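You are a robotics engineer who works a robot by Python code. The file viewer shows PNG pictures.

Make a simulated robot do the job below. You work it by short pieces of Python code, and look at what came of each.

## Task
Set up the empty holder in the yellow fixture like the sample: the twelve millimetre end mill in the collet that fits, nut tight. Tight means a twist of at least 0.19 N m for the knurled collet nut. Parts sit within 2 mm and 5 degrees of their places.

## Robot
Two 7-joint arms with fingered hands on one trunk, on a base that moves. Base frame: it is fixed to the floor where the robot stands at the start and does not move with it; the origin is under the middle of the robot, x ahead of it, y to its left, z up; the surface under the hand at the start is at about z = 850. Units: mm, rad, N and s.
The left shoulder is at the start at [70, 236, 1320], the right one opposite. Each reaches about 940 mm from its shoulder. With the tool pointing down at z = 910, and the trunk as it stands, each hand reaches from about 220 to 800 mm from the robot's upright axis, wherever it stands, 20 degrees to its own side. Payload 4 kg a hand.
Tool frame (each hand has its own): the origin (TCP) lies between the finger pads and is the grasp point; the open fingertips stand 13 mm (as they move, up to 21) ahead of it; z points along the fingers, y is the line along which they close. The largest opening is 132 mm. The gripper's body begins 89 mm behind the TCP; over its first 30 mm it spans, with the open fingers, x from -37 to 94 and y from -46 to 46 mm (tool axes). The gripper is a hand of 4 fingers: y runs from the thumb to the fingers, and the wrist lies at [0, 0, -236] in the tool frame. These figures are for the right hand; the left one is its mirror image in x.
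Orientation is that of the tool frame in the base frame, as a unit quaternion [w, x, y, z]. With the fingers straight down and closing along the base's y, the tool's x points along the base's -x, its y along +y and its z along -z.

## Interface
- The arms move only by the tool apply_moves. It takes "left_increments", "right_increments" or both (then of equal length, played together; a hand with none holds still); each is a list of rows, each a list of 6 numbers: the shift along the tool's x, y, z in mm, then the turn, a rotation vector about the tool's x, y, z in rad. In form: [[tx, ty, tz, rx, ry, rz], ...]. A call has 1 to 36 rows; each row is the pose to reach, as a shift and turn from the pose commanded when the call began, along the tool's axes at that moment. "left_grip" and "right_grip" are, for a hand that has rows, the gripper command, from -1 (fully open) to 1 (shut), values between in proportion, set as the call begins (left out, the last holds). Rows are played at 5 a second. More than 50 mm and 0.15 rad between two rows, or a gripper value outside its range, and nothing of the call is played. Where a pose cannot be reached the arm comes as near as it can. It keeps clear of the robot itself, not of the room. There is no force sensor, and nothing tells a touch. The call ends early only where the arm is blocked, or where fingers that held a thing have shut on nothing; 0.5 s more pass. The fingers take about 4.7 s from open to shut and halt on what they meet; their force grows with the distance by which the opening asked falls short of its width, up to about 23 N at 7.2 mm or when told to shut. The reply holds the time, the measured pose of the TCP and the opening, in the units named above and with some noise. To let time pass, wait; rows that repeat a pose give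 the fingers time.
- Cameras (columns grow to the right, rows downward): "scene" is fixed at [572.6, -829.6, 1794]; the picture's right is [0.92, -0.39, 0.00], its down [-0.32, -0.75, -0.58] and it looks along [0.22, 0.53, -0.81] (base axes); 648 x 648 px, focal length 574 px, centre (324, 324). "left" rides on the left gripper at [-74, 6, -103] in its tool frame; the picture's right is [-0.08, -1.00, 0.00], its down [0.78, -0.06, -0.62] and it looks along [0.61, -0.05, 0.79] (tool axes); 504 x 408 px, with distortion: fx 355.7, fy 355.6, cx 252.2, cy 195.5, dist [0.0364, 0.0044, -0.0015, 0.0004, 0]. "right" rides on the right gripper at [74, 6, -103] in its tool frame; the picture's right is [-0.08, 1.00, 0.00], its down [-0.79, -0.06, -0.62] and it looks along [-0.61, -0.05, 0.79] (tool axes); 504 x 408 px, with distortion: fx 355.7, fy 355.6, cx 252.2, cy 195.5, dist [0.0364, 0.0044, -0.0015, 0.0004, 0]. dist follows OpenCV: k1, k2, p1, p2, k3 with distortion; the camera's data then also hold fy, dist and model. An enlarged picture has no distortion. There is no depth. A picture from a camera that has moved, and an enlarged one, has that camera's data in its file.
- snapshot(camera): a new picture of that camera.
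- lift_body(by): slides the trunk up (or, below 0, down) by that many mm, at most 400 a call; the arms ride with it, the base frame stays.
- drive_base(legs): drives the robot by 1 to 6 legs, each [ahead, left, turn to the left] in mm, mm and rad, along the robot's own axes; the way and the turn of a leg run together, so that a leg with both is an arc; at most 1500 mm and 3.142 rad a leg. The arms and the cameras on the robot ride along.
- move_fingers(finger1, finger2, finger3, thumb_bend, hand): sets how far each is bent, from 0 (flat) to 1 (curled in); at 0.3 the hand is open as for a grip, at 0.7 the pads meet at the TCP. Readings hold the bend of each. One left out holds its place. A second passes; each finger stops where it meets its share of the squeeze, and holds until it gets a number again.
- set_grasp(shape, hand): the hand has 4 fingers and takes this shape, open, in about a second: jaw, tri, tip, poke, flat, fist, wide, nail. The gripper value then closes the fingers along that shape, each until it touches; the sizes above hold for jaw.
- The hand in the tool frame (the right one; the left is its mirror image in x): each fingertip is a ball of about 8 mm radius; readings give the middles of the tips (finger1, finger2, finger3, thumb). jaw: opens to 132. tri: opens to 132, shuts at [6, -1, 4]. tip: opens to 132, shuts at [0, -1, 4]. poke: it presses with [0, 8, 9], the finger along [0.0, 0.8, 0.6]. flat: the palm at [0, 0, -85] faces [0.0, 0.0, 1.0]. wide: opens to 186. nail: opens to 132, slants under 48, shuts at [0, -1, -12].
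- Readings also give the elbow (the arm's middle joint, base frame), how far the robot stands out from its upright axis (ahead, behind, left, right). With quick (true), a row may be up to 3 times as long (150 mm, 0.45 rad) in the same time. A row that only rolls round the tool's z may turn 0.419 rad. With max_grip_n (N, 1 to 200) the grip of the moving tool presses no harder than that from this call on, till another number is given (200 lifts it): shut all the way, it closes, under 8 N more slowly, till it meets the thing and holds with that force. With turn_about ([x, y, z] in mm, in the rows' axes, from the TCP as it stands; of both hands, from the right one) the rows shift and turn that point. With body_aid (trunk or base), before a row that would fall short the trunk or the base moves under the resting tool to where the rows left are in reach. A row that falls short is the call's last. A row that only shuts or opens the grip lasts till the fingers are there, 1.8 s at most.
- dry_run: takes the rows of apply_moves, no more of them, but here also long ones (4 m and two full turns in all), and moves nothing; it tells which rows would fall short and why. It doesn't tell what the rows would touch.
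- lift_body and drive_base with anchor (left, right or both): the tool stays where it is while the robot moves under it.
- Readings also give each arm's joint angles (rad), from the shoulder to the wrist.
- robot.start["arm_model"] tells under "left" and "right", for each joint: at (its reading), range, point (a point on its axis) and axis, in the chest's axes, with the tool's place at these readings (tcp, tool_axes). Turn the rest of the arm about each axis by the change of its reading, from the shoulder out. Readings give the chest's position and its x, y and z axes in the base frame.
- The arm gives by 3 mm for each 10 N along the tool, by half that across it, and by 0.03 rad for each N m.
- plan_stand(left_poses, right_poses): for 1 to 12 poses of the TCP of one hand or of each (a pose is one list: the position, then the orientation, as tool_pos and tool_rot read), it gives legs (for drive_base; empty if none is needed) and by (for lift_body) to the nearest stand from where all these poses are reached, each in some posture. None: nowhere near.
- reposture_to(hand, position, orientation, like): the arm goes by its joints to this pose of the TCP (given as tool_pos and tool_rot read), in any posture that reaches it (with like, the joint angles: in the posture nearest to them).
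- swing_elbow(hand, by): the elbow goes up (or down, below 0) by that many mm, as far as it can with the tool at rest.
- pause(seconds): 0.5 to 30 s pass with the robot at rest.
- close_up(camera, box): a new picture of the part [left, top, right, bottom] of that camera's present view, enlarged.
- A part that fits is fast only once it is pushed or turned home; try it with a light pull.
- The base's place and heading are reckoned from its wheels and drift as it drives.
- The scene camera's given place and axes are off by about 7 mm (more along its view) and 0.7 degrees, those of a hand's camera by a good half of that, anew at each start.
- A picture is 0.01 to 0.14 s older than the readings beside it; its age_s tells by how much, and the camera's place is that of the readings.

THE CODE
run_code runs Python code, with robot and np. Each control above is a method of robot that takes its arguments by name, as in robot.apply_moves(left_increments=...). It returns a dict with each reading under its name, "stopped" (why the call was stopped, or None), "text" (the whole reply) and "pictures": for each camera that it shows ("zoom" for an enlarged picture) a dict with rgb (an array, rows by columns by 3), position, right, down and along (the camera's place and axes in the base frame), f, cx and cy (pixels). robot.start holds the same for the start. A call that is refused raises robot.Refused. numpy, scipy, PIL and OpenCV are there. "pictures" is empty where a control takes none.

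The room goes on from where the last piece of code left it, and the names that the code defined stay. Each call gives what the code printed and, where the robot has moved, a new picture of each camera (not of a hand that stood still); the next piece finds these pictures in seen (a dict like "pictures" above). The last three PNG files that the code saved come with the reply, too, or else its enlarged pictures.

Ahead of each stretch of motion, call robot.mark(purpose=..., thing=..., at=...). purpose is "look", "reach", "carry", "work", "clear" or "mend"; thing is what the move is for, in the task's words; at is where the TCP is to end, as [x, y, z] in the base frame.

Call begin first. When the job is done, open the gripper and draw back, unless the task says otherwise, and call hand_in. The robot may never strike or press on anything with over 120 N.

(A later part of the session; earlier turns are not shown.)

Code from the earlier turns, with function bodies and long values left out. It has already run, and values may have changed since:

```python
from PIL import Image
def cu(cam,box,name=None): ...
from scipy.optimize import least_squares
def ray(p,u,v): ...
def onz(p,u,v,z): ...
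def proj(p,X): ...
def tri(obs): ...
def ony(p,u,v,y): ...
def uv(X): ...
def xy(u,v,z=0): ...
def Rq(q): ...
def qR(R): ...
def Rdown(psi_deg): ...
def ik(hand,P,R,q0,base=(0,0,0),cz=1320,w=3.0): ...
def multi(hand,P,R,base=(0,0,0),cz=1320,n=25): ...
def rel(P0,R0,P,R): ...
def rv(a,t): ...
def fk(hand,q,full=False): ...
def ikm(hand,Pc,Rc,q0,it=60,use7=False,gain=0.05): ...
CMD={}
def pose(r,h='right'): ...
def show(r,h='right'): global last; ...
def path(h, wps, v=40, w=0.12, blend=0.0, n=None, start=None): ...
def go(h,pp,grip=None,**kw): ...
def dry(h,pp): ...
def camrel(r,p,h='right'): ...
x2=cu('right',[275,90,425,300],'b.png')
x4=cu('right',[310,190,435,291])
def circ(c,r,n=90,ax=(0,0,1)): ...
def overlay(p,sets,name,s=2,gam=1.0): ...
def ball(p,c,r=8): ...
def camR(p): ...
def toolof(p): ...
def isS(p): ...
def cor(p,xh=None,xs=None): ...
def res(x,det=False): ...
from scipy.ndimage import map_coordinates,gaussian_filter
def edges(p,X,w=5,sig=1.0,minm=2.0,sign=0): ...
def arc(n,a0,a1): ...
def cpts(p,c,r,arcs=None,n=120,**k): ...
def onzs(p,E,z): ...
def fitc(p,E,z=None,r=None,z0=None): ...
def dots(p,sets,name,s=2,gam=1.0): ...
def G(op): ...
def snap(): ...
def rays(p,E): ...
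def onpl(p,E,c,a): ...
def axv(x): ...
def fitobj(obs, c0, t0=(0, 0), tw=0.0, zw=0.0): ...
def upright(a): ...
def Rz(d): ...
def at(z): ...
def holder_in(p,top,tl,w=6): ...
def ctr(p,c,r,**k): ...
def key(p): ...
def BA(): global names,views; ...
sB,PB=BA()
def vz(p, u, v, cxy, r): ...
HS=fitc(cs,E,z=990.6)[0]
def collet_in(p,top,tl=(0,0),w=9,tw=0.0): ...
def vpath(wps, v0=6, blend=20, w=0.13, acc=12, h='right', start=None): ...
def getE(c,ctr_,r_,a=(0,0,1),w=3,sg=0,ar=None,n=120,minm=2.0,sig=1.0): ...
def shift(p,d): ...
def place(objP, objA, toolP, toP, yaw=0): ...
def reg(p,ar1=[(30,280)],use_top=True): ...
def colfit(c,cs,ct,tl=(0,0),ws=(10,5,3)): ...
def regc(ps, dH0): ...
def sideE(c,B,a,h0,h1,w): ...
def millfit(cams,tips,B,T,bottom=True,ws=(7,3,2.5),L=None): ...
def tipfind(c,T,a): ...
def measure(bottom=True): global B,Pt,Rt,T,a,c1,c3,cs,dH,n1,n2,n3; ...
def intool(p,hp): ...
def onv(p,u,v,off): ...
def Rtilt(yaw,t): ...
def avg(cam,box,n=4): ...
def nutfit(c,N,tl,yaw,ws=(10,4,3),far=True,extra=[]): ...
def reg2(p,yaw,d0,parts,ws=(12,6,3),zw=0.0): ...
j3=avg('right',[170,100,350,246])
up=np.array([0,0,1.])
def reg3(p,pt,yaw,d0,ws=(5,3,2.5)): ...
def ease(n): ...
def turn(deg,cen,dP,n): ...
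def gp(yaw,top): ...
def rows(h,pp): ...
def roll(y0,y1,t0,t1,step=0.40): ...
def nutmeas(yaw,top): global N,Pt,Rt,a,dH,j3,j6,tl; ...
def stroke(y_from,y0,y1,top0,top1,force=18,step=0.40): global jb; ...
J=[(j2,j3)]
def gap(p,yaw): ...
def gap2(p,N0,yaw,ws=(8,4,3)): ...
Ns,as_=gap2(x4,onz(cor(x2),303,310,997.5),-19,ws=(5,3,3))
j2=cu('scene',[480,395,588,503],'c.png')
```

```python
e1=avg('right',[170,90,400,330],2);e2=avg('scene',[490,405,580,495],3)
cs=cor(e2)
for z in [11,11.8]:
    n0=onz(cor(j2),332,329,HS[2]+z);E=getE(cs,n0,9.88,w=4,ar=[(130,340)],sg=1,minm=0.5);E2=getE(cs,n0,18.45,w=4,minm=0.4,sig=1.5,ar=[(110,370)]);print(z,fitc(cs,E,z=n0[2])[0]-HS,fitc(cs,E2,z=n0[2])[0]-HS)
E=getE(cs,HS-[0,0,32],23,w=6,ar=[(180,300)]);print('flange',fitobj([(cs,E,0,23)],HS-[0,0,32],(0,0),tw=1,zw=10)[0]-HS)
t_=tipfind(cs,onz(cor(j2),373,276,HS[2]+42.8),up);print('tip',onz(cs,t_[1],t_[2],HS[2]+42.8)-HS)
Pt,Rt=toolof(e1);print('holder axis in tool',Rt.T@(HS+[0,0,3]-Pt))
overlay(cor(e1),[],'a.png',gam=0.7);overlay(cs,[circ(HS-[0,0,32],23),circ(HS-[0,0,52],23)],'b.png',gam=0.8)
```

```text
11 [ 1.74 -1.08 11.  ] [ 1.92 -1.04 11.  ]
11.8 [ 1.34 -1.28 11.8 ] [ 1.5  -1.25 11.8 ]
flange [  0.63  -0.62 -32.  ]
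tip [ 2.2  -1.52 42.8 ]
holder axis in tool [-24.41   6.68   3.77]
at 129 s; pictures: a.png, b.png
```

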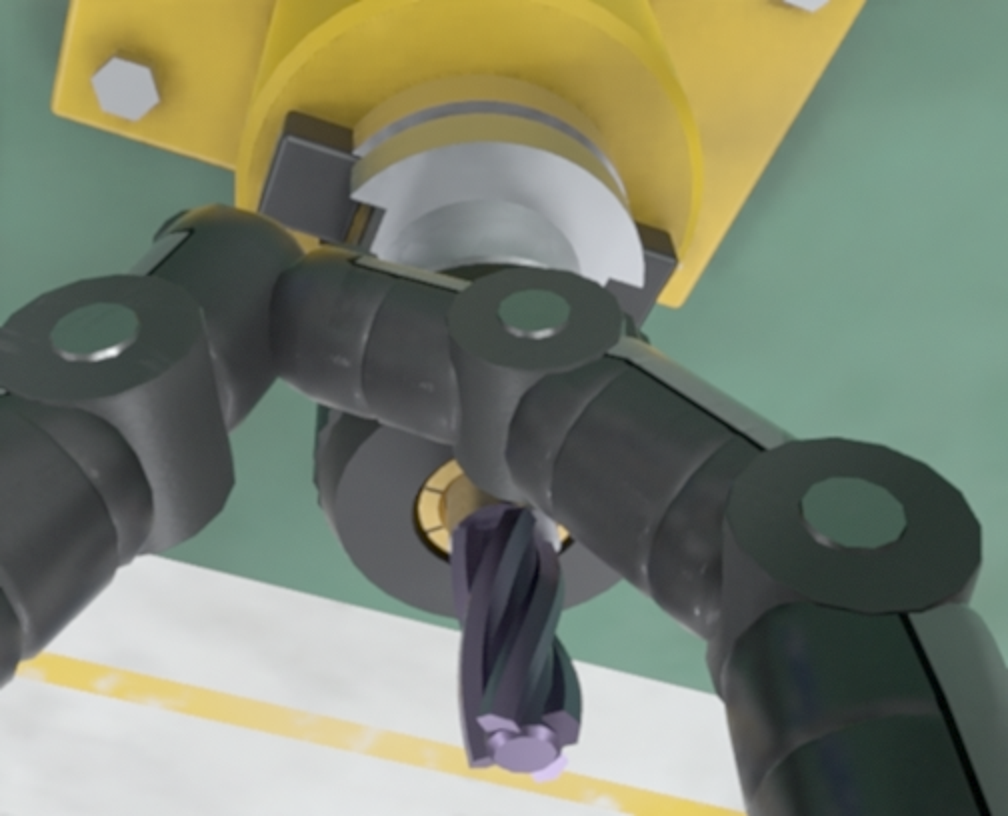

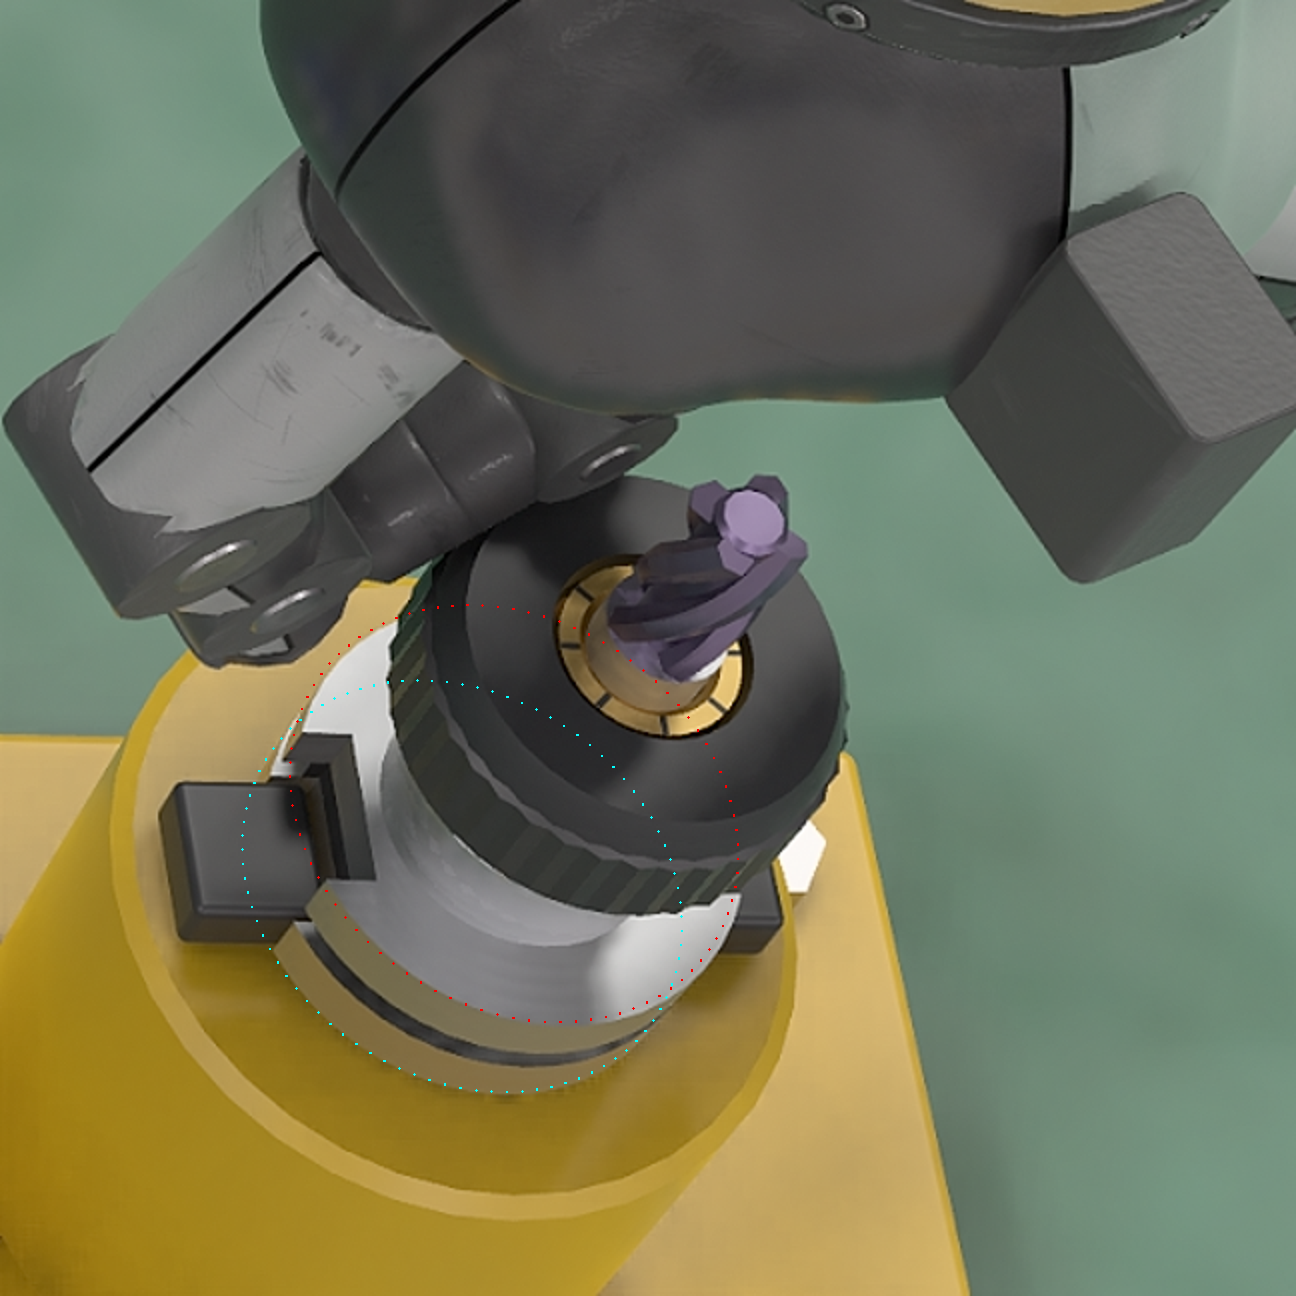

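```python
robot.mark(purpose='mend',thing='knurled collet nut',at=list(HS+[0,0,4]))
CMD['right']=(Pt,Rt);Pc,Rc=CMD['right']
tg=(Pc+Rc@[7,0,0],Rc)
r=go('right',path('right',[tg],n=2)+[tg]*5,grip=G(54));snap()
e3=avg('right',[170,170,400,356],3);e4=avg('scene',[490,405,580,495],3);Pt,Rt=toolof(e3)
N,a=gap2(e3,HS+[0,1.2,12],-90,ws=(16,10,4,3));print('in tool',Rt.T@(N-Pt))
def scene_nut(p,z=11.8):
    cs=cor(p);n0=HS+[0,0,z]
    for w in (7,3):
        E=getE(cs,n0,9.88,w=w,ar=[(130,340)],sg=0,minm=0.5);E2=getE(cs,n0,18.45,w=w,minm=0.4,sig=1.5,ar=[(110,330)])
        n0=fitobj([(cs,E2,0,18.45)],n0,(0,0),tw=1,zw=10)[0]
    E=getE(cs,HS-[0,0,32],23,w=6,ar=[(180,300)]);print('scene nut',n0-HS,'flange',fitobj([(cs,E,0,23)],HS-[0,0,32],(0,0),tw=1,zw=10)[0]-HS);return n0
scene_nut(e4)
overlay(cor(e3),[circ(N,9.88,60,a),circ(N,18.45,60,a)],'a.png',gam=0.7);overlay(cor(e4),[circ(HS-[0,0,32],23),circ(HS-[0,0,52],23)],'b.png',gam=0.8)
```

```text
t 130.5 stopped None | pos [ 973.3 -602.9  995.9] yaw -90.17 z axis [ -14.12   16.99 -999.76] open 54.5
  q [1.473, 0.7, -1.806, 0.876, -1.299, 0.148, 1.778] elbow [699.1, -610.4, 1383.9] chest [349.5, -174.9, 1418.9] base [343.5, -175.6, 0.003]
  tips [[23.0, 102.4, -11.8], [0.7, 34.9, 4.3], [-23.4, 102.8, -12.7], [0.1, -36.1, 3.0]] bend [0.01, 0.53, 0.01, 0.54]
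  meas-cmd [ 0.96 -5.38 -2.22] [-3.86  0.73  1.43]
  by camera: pos [ 972.46 -601.65  996.44] yaw -90.14 z axis [-11.39  16.83] cam-cmd [ 0.12 -4.13 -1.67] mount [  75.48    5.02 -103.12]
nut [ 977.28 -627.11 1003.59] rel holder [-1.55  1.76 12.99] lean [-1.01  6.89] res 0.04715817325728899 [77, 93, 26]
collet top above nut top [-0.98]
in tool [-25.32   4.79  -7.62]
scene nut [-0.   -0.09 11.8 ] flange [ -0.13  -0.18 -32.  ]
at 130 s; pictures: scene, right, a.png, b.png
```

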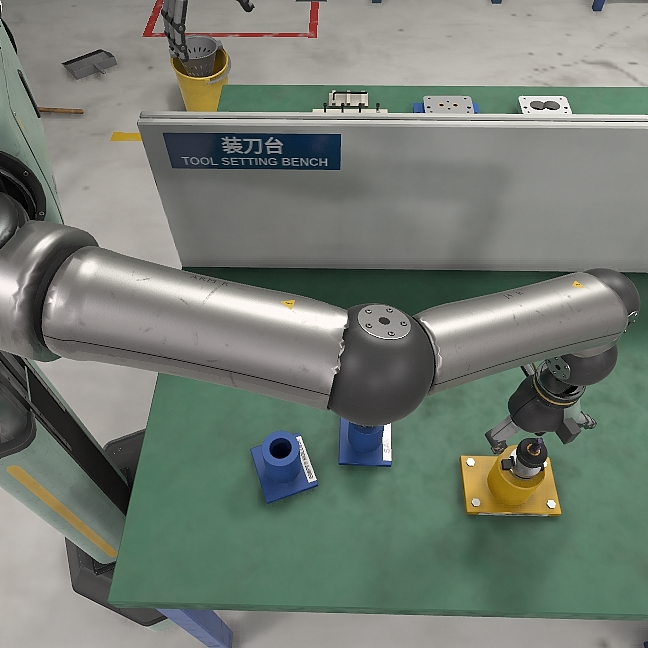

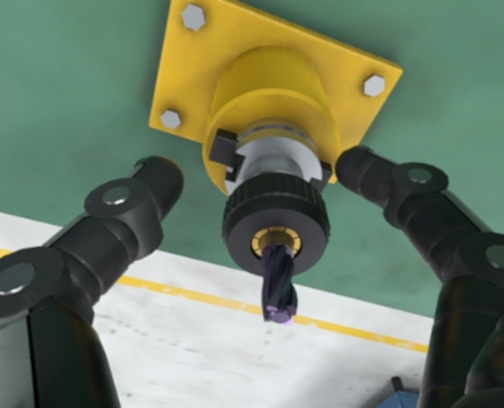

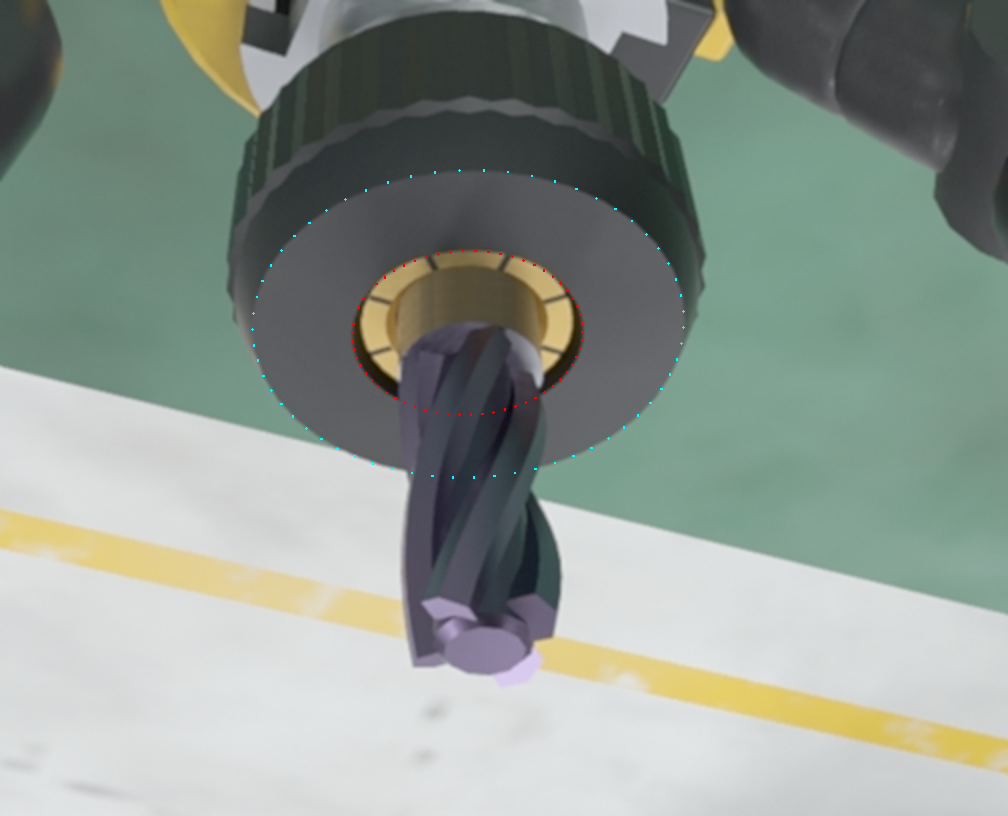

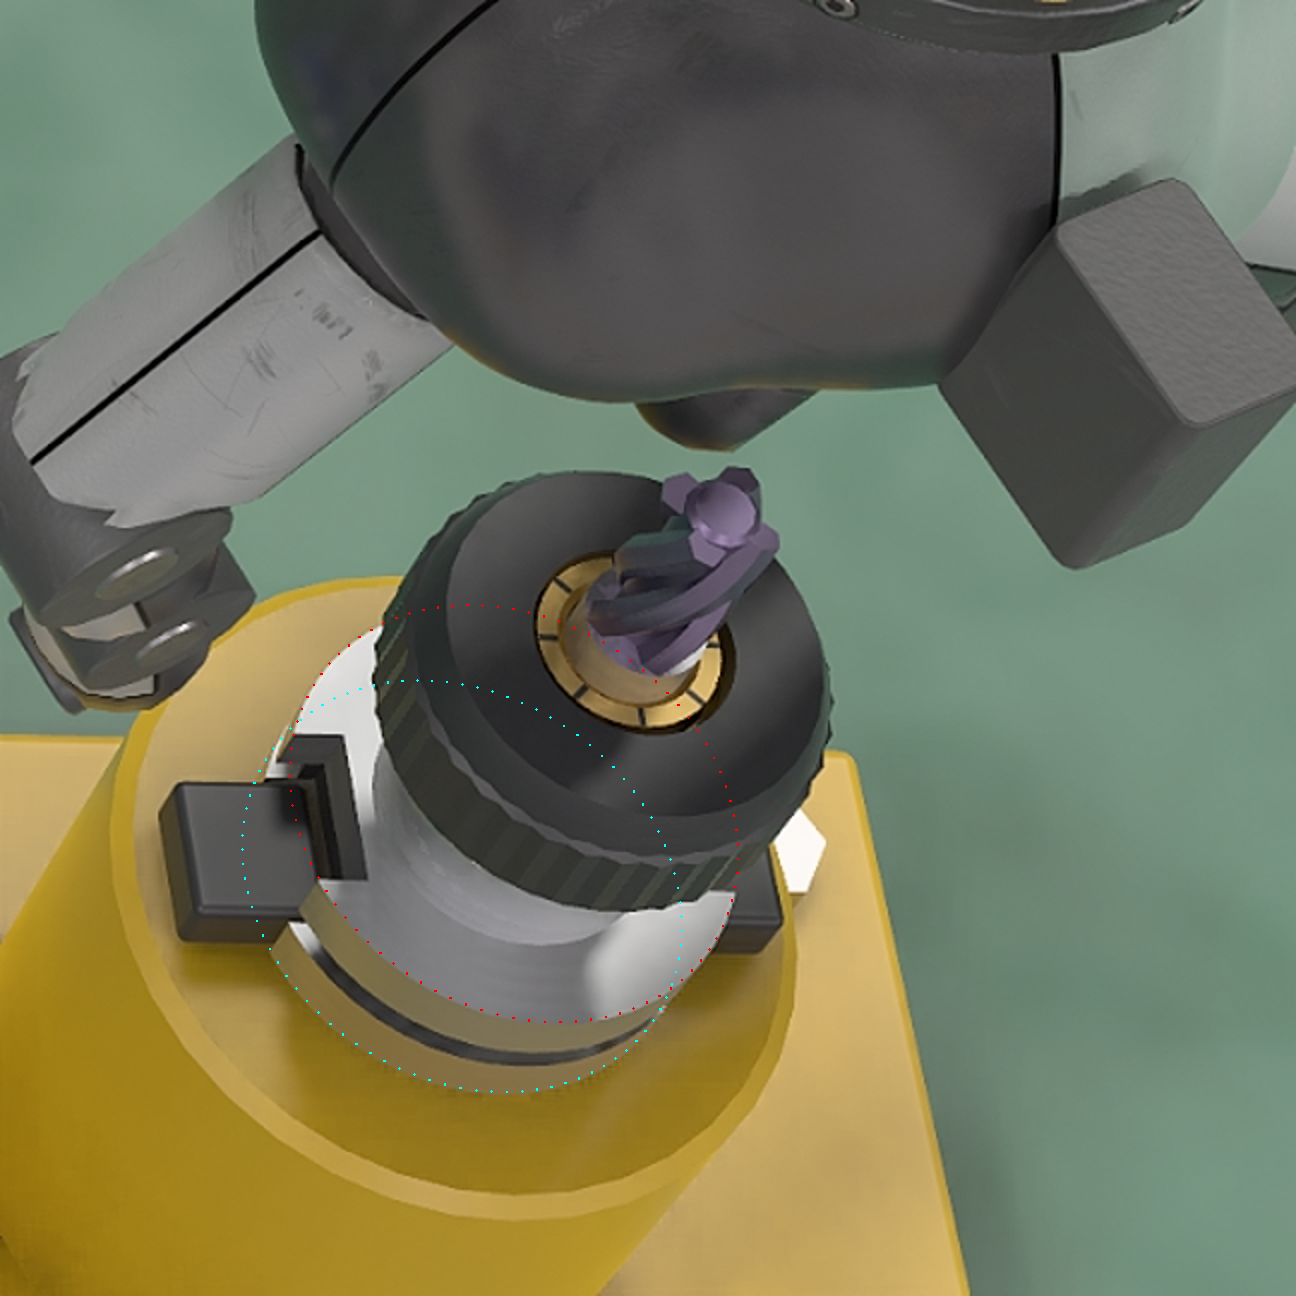

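```python
CMD['right']=(Pt,Rt);Rg=Rdown(-90);Pg=N-Rg@[0,-1.5,-8.3]
r=go('right',vpath([(Pt+Rt@[-8,5.5,0],Rg,7),(Pg,Rg,8)],blend=4,acc=5));snap()
e5=avg('right',[145,105,375,291],3);Pt,Rt=toolof(e5);N,a=gap2(e5,Pt+Rt@[0,-1.5,-8.3],-90,ws=(16,10,4,3));o=Rt.T@(N-Pt);print('in tool',o)
overlay(cor(e5),[circ(N,9.88,60,a),circ(N,18.45,60,a)],'a.png',gam=0.7)
```

```text
t 131.7 stopped None | pos [ 979.8 -626.7  996. ] yaw -90.32 z axis [    0.     0. -1000.] open 54.4
  q [1.473, 0.688, -1.827, 0.785, -1.285, 0.169, 1.71] elbow [703.3, -605.5, 1383.3] chest [349.8, -175.2, 1418.9] base [343.5, -175.6, 0.003]
  tips [[23.0, 102.4, -11.8], [0.7, 34.9, 4.3], [-23.4, 102.8, -12.7], [0.1, -36.1, 3.0]] bend [0.01, 0.53, 0.01, 0.54]
  meas-cmd [1.02 0.41 0.71] [ 0.    0.   -5.66]
  by camera: pos [ 978.53 -627.32  995.5 ] yaw -90.32 z axis [-0.62  1.37] cam-cmd [-0.25 -0.22  0.22] mount [  73.43    4.98 -102.2 ]
nut [ 976.93 -627.73 1003.25] rel holder [-1.9   1.14 12.65] lean [-0.83  4.89] res 0.040143154249301816 [77, 93, 31]
collet top above nut top [-1.05]
in tool [-0.4  -1.6  -7.75]
at 132 s; pictures: scene, right, a.png
```

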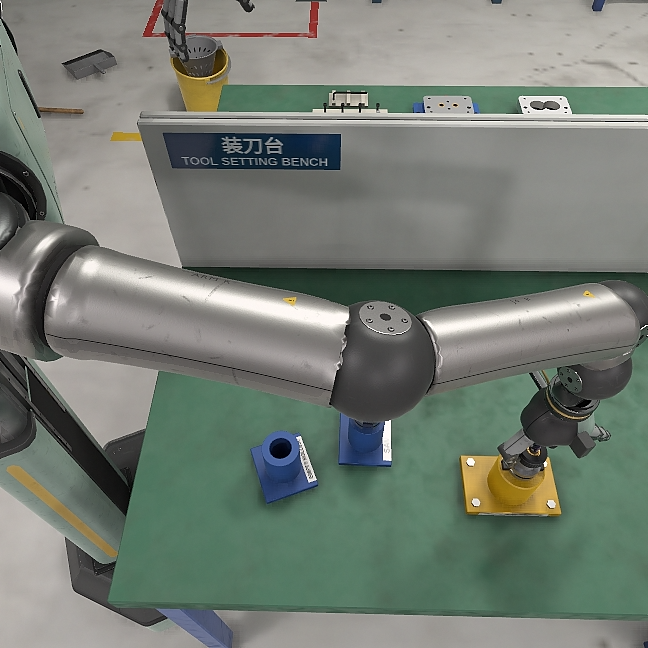

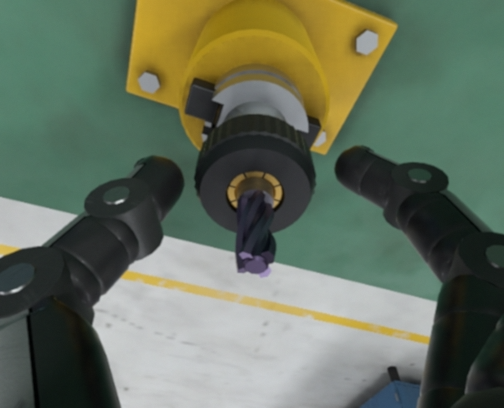

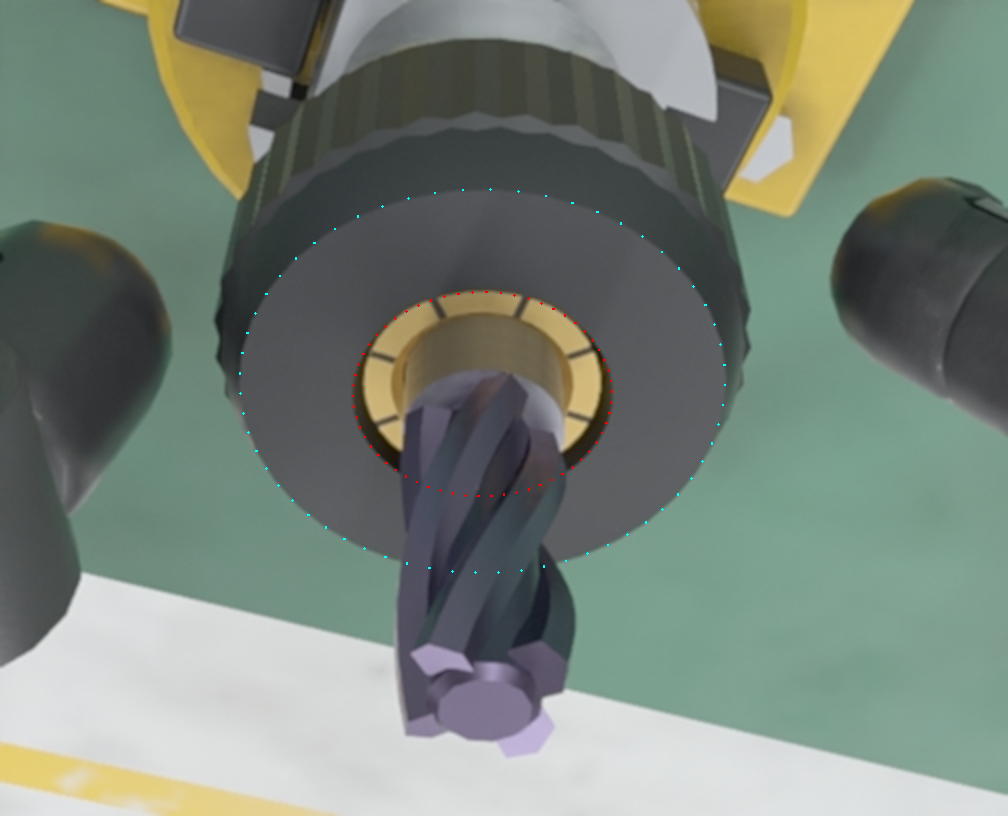

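```python
def twist_state(yaw):
    p=avg('right',[165,95,355,249],4);w_=avg('right',[105,0,405,243],2);c=cor(p);Pt,Rt=toolof(p)
    N,a=gap2(p,Pt+Rt@[0,-1.5,-8],yaw,ws=(16,10,4,3));print('in tool',Rt.T@(N-Pt))
    # hand's true yaw from the two bolts
    cw=shift(w_,HS+[0,0,11.8]-N);bs=[]
    for k in ['b2','b4']:
        u,v=proj(cw,PB[k])[0];im=w_['rgb'];yy,xx=np.mgrid[:im.shape[0],:im.shape[1]]
        m=((xx-u)**2+(yy-v)**2<30**2)&(im[...,2]>0.8*im[...,0])&(im[...,0]>0.85*im[...,1])&(im[...,2]>100)
        bs.append(onzs(cw,np.c_[xx[m]+.5,yy[m]+.5],869).mean(0))
    d=bs[1]-bs[0];d0=PB['b4']-PB['b2'];err=np.degrees(np.arctan2(d[1],d[0])-np.arctan2(d0[1],d0[0]))
    hy=np.degrees(np.arctan2(-Rt[1,0],-Rt[0,0]))
    t=np.radians(np.arange(0,360,0.25));m=arc(1440,180+yaw-45,180+yaw+45);g=p['rgb'].mean(2)
    I=np.mean([map_coordinates(g,(proj(c,circ(N+h*a,20.7,1440,a)[m])-.5)[:,::-1].T,order=1) for h in np.arange(-16,-9,0.5)],0);I=I-gaussian_filter(I,30)
    am={n:np.mean(I*np.hanning(len(I))*np.exp(1j*n*(t[m]-np.pi/2))) for n in range(26,40)}
    print('teeth',max(am,key=lambda n:abs(am[n])),'knurl phase deg',np.degrees(np.angle(am[32]))/32-err,'hand yaw read',hy,'by bolts',hy-err)
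    return p,w_,N,a
robot.mark(purpose='work',thing='knurled collet nut',at=list(Pg))
r=go('right',[CMD['right']],grip=1,max_grip_n=200);s0=twist_state(-90);overlay(cor(s0[1]),[],'a.png',gam=0.7)
Pc,Rc=CMD['right'];cen=Pc+Rc@[0,-1.5,0]
r=go('right',turn(-10,cen,[0,0,0],4));s1=twist_state(-100);overlay(cor(s1[1]),[],'b.png',gam=0.7)
```

```text
t 133.4 stopped None | pos [ 979.5 -626.5  994.7] yaw -90.32 z axis [    0.     0. -1000.] open 35.8
  q [1.471, 0.686, -1.829, 0.782, -1.285, 0.169, 1.71] elbow [703.3, -605.5, 1383.3] chest [349.6, -175.0, 1418.9] base [343.5, -175.6, 0.003]
  tips [[22.8, 92.4, -4.0], [0.2, 23.6, 3.8], [-22.5, 93.0, -3.9], [-0.3, -26.8, 3.2]] bend [0.12, 0.6, 0.11, 0.59]
  meas-cmd [ 0.72  0.61 -0.59] [ 0.    0.   -5.66]
nut [ 977.1  -626.69 1002.47] rel holder [-1.72  2.18 11.87] lean [-0.08  2.72] res 0.032346532921394555 [77, 93, 31]
collet top above nut top [-0.91]
in tool [ 0.08 -1.24 -8.45]
code68:10: RuntimeWarning: Mean of empty slice.
  bs.append(onzs(cw,np.c_[xx[m]+.5,yy[m]+.5],869).mean(0))
numpy/_core/_methods.py:136: RuntimeWarning: invalid value encountered in divide
  ret = um.true_divide(
teeth 32 knurl phase deg nan hand yaw read -90.37531819177957 by bolts nan
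t 134.6 stopped None | pos [ 979.2 -630.1  993.7] yaw -99.41 z axis [   -1.52    -1.29 -1000.  ] open 35.8
  q [1.456, 0.684, -1.787, 0.763, -1.304, 0.143, 1.847] elbow [701.3, -604.5, 1382.0] chest [349.7, -175.3, 1418.9] base [343.5, -175.6, 0.003]
  tips [[22.4, 78.7, 3.5], [0.2, 23.6, 3.8], [-23.0, 85.8, 0.4], [-0.3, -26.8, 3.2]] bend [0.26, 0.6, 0.18, 0.59]
  meas-cmd [ 0.45 -2.73 -1.59] [-1.29  1.53 10.36]
nut [ 977.84 -627.34 1003.51] rel holder [-0.98  1.52 12.91] lean [0.94 2.49] res 0.032133788977521505 [77, 94, 30]
collet top above nut top [-0.9]
in tool [ 1.16 -1.28 -8.54]
teeth 31 knurl phase deg nan hand yaw read -99.42236326364872 by bolts nan
at 135 s; pictures: scene, right, a.png, b.png
```

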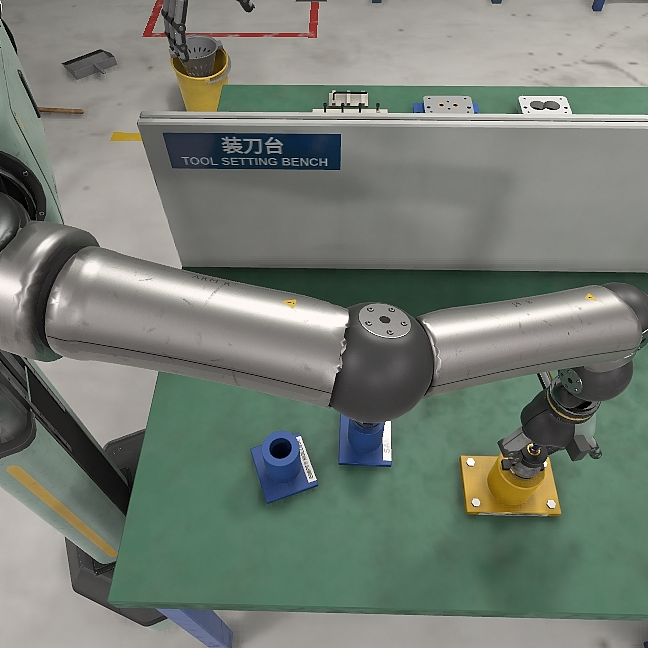

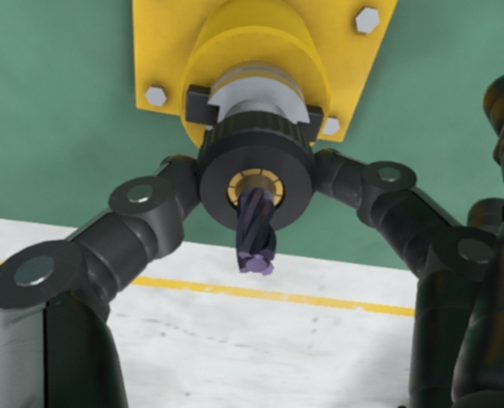

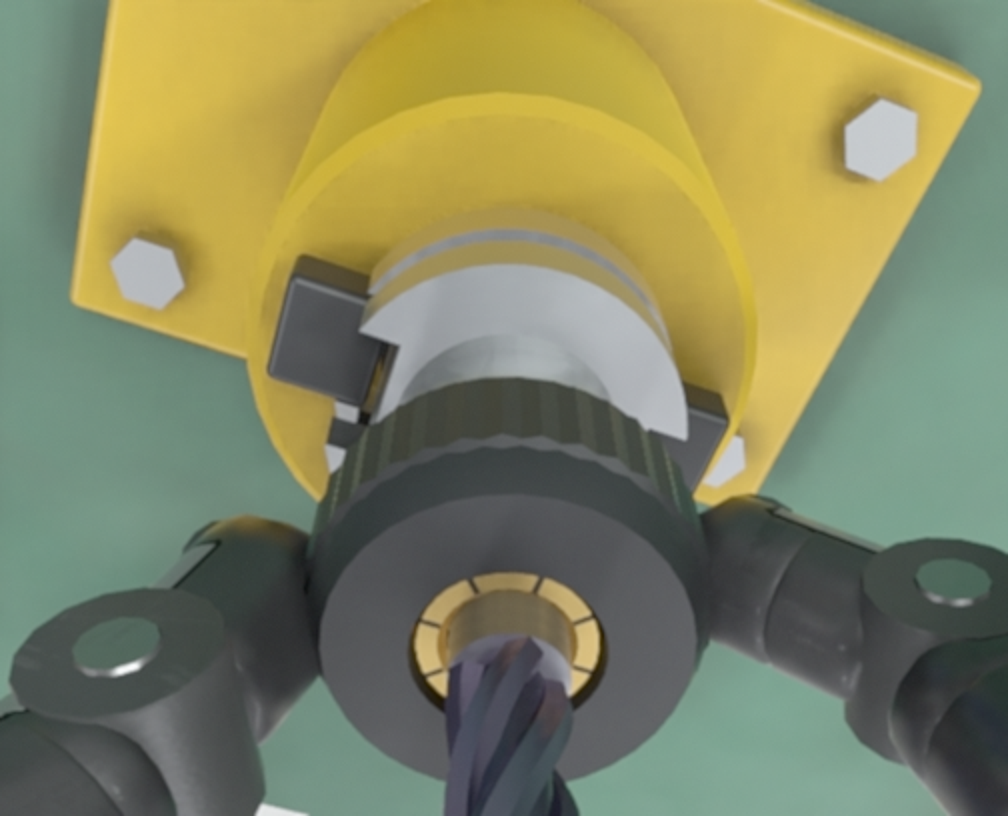

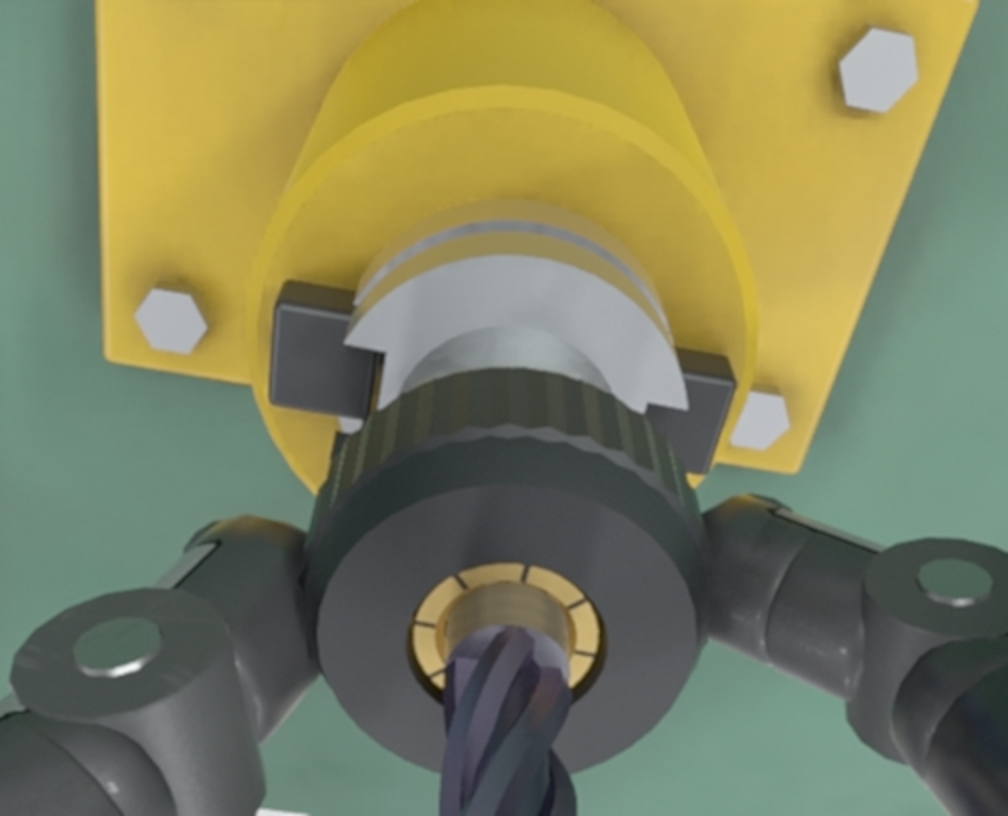

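```python
def phase(s,yaw):
    p,w_,N,a=s;c=cor(p);Pt,Rt=toolof(p);cw=shift(w_,HS+[0,0,11.8]-N);bs=[]
    for k in ['b1','b4']:
        u,v=proj(cw,PB[k])[0];im=w_['rgb'];yy,xx=np.mgrid[:im.shape[0],:im.shape[1]]
        m=((xx-u)**2+(yy-v)**2<30**2)&(im[...,2]>0.8*im[...,0])&(im[...,0]>0.85*im[...,1])&(im[...,2]>100)
        bs.append(onzs(cw,np.c_[xx[m]+.5,yy[m]+.5],869).mean(0))
    d=bs[1]-bs[0];d0=PB['b4']-PB['b1'];err=np.degrees(np.arctan2(d[1],d[0])-np.arctan2(d0[1],d0[0]));hy=np.degrees(np.arctan2(-Rt[1,0],-Rt[0,0]))
    t=np.radians(np.arange(0,360,0.25));m=arc(1440,180+yaw-45,180+yaw+45);g=p['rgb'].mean(2)
    out=[]
    for h,r_ in [(-6,21.0),(-6,20.0)]:
        I=map_coordinates(g,(proj(c,circ(N+h*a,r_,1440,a)[m])-.5)[:,::-1].T,order=1);I=I-gaussian_filter(I,30)
        z=np.mean(I*np.hanning(len(I))*np.exp(1j*32*(t[m]-np.pi/2)));out.append((np.degrees(np.angle(z))/32-err,abs(z)))
    m2=arc(1440,180+yaw-100,180+yaw+100);I=map_coordinates(g,(proj(c,circ(N-0.9*a,8,1440,a)[m2])-.5)[:,::-1].T,order=1);I=gaussian_filter(I,60)-I
    z=np.mean(np.clip(I,0,None)**2*np.exp(1j*8*t[m2]))
    print('hand yaw by bolts %.2f'%(hy-err),'knurl',np.array(out).ravel(),'collet slit angle %.2f'%(np.degrees(np.angle(z))/8-err))
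phase(s0,-90);phase(s1,-100)
overlay(cor(s0[0]),[],'a.png',gam=0.55);overlay(cor(s1[0]),[],'b.png',gam=0.55)
```

```text
hand yaw by bolts -90.54 knurl [-2.7   1.78 -2.78  1.85] collet slit angle 19.66
hand yaw by bolts -99.62 knurl [-2.15  1.81 -2.4   1.86] collet slit angle 18.56
at 135 s; pictures: a.png, b.png
```

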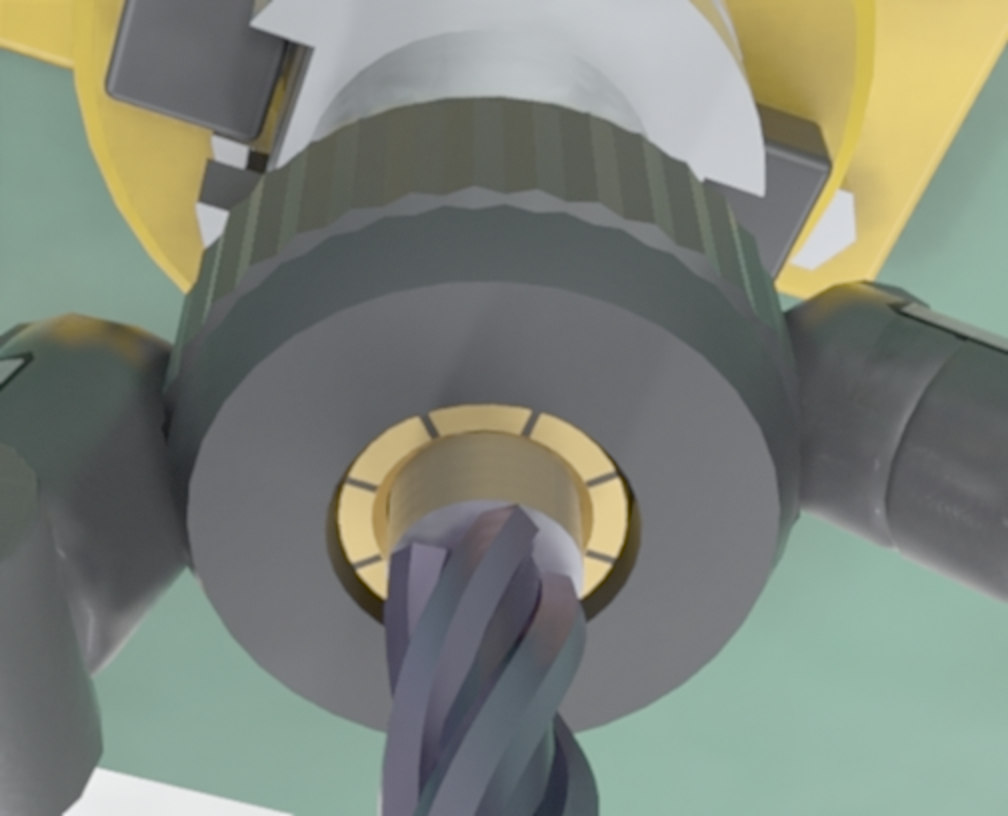

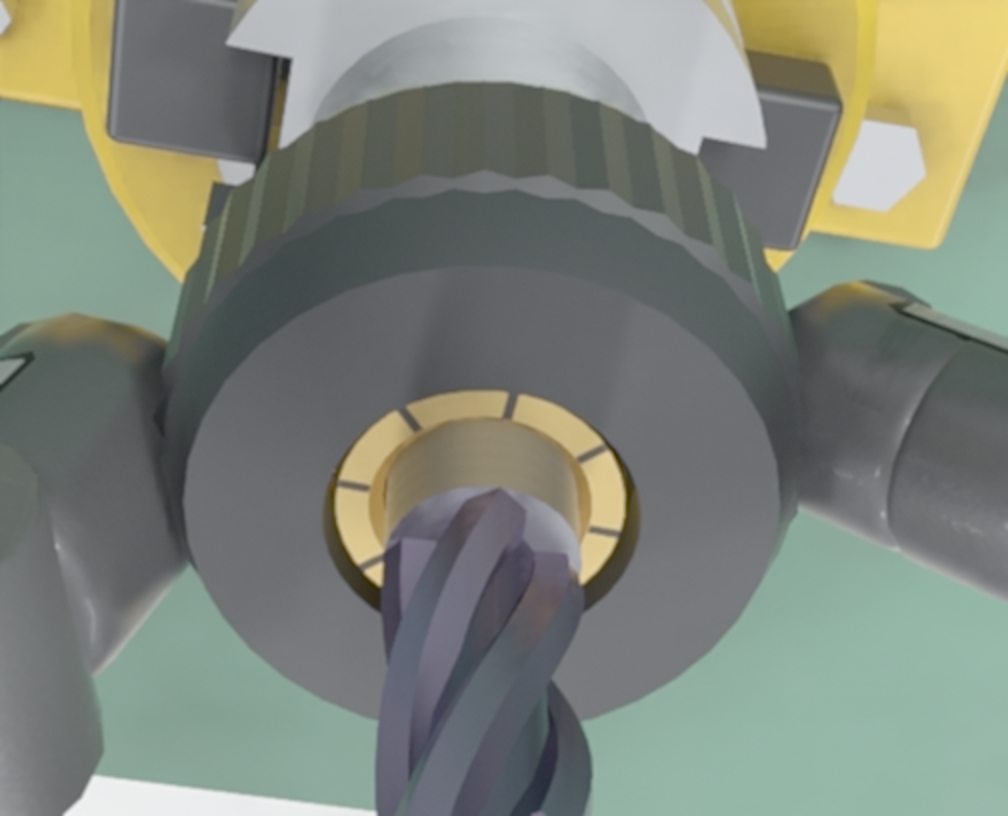

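```python
robot.mark(purpose='clear',thing='knurled collet nut',at=[900,-590,1130])
r=go('right',[CMD['right']],grip=G(60));s2=twist_state(-100);phase(s1,-100);phase(s2,-100)
overlay(cor(s2[0]),[],'a.png',gam=0.55)
```

```text
t 136.3 stopped None | pos [ 979.7 -627.8  993.9] yaw -100.23 z axis [   -2.82     0.25 -1000.  ] open 60.0
  q [1.454, 0.682, -1.785, 0.761, -1.306, 0.143, 1.859] elbow [702.5, -604.5, 1377.4] chest [349.8, -175.1, 1418.9] base [343.5, -175.6, 0.003]
  tips [[23.4, 101.6, -11.1], [0.0, 38.1, 5.4], [-23.5, 99.1, -8.7], [-0.1, -38.0, 2.7]] bend [0.02, 0.52, 0.04, 0.52]
  meas-cmd [ 0.95 -0.43 -1.39] [ 0.25  2.82 -3.97]
nut [ 977.75 -627.27 1003.7 ] rel holder [-1.08  1.6  13.1 ] lean [-0.16  3.31] res 0.03205817757190488 [77, 94, 30]
collet top above nut top [-0.92]
in tool [ 0.38 -1.38 -8.49]
teeth 31 knurl phase deg nan hand yaw read -100.14174242018414 by bolts nan
hand yaw by bolts -99.62 knurl [-2.15  1.81 -2.4   1.86] collet slit angle 18.56
hand yaw by bolts -100.46 knurl [-1.84  1.83 -2.17  1.76] collet slit angle 18.58
at 136 s; pictures: scene, right, a.png
```

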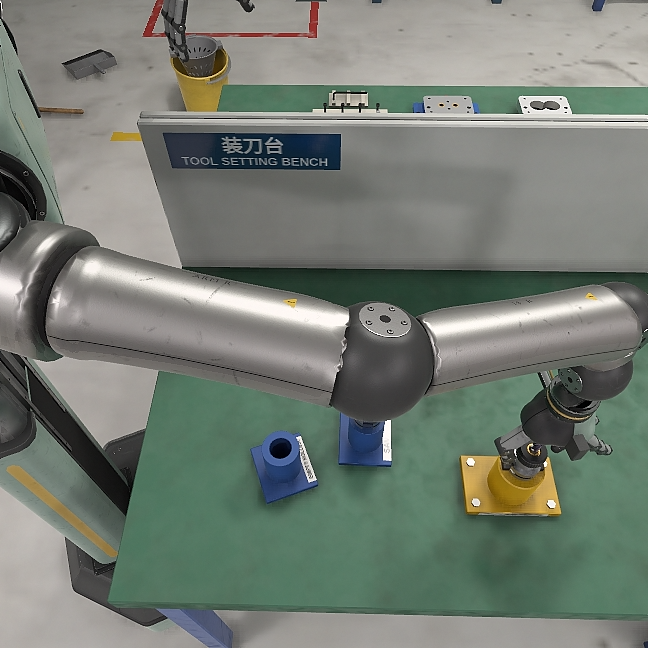

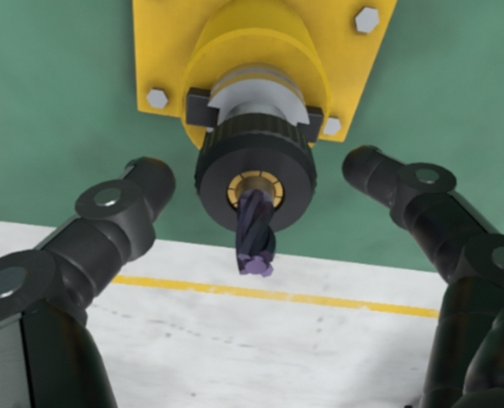

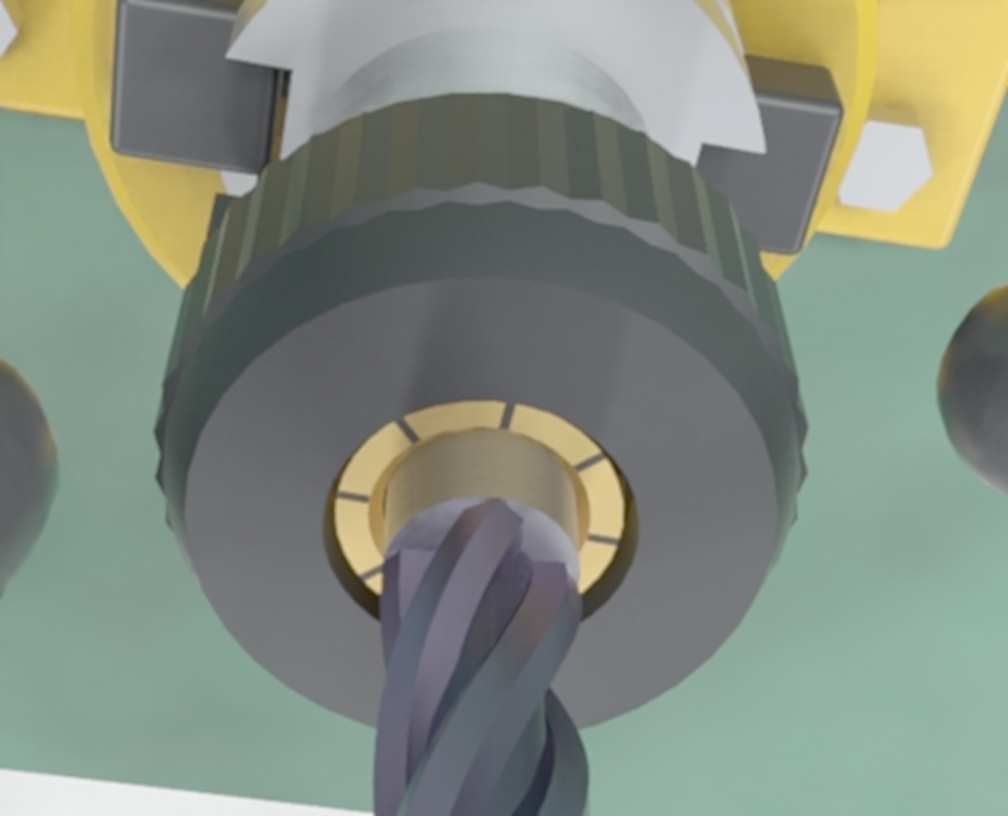

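```python
Pc,Rc=CMD['right'];robot.mark(purpose='clear',thing='knurled collet nut',at=[950,-540,1130])
pp=vpath([(Pc+[0,0,85],Rc,25),([950,-540,1130],Rdown(-85),35)],blend=18)
t=robot.dry_run(right_increments=rows('right',pp))['text'];print(t)
if t.startswith('every'):
    r=go('right',pp,grip=-1)
    f1=avg('scene',[480,405,570,495],2);scene_nut(f1);cs=cor(f1);t_=tipfind(cs,HS+[0,0,42.8],up);print('tip',onz(cs,t_[1],t_[2],HS[2]+42.8)-HS)
    Image.fromarray(f1['rgb'].astype(np.uint8)).save('a.png');cu('scene',[180,290,410,520],'b.png')
```

```text
every row is in reach
right fingertips at the last pose, as now bent (base frame): [[1051.0, -509.0, 1140.0], [989.0, -538.0, 1124.0], [1052.0, -555.0, 1138.0], [913.0, -544.0, 1126.0]]
t 138.6 stopped None | pos [ 950.9 -540.4 1130.1] yaw -85.06 z axis [  -1.23   -4.3  -999.99] open 131.4
  q [1.939, 0.738, -2.15, 1.36, -1.307, 0.323, 2.073] elbow [680.3, -626.8, 1499.0] chest [349.2, -175.2, 1418.3] base [343.5, -175.6, 0.003]
  tips [[23.1, 102.8, -11.9], [0.8, 73.5, 5.5], [-23.5, 99.1, -8.7], [0.3, -75.6, 3.7]] bend [0.01, 0.3, 0.03, 0.31]
  meas-cmd [ 0.9 -0.4  0.1] [-4.3   1.23 -0.98]
scene nut [ 0.08 -0.   11.8 ] flange [ -0.02  -0.09 -32.  ]
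tip [ 0.27  0.38 42.8 ]
at 139 s; pictures: scene, right, a.png, b.png
```

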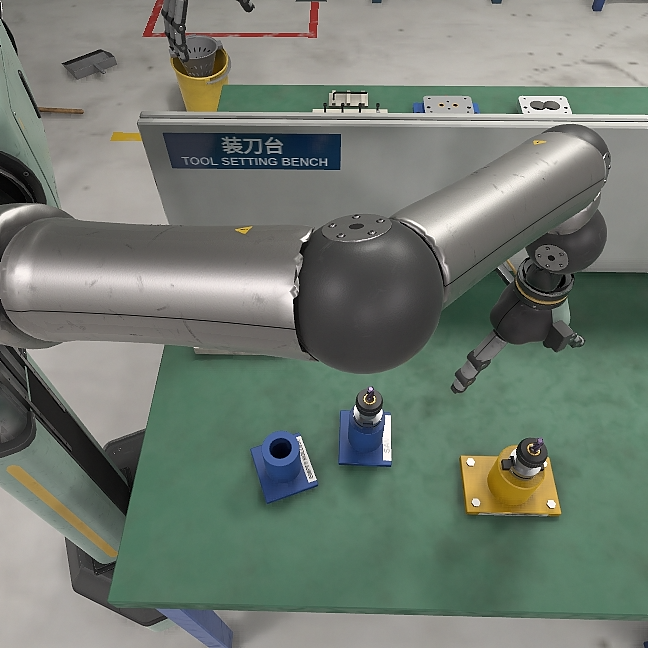

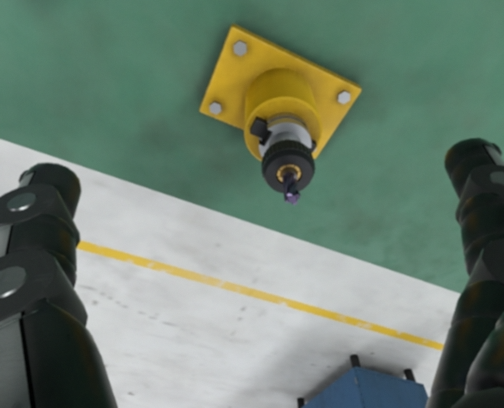

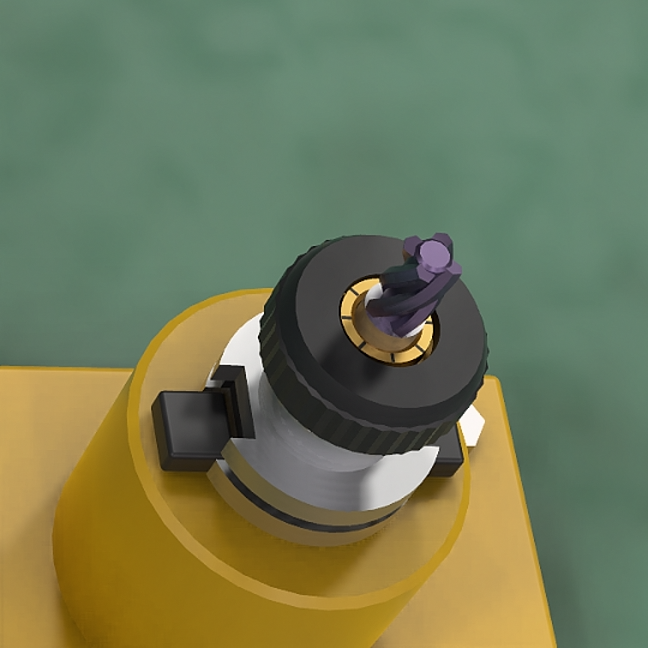

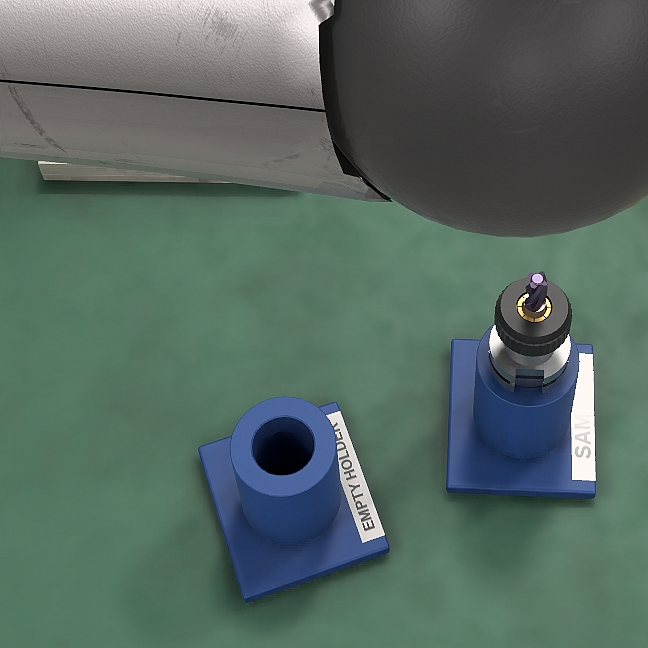

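Request:
hand_in()

```text
Handed in.
```

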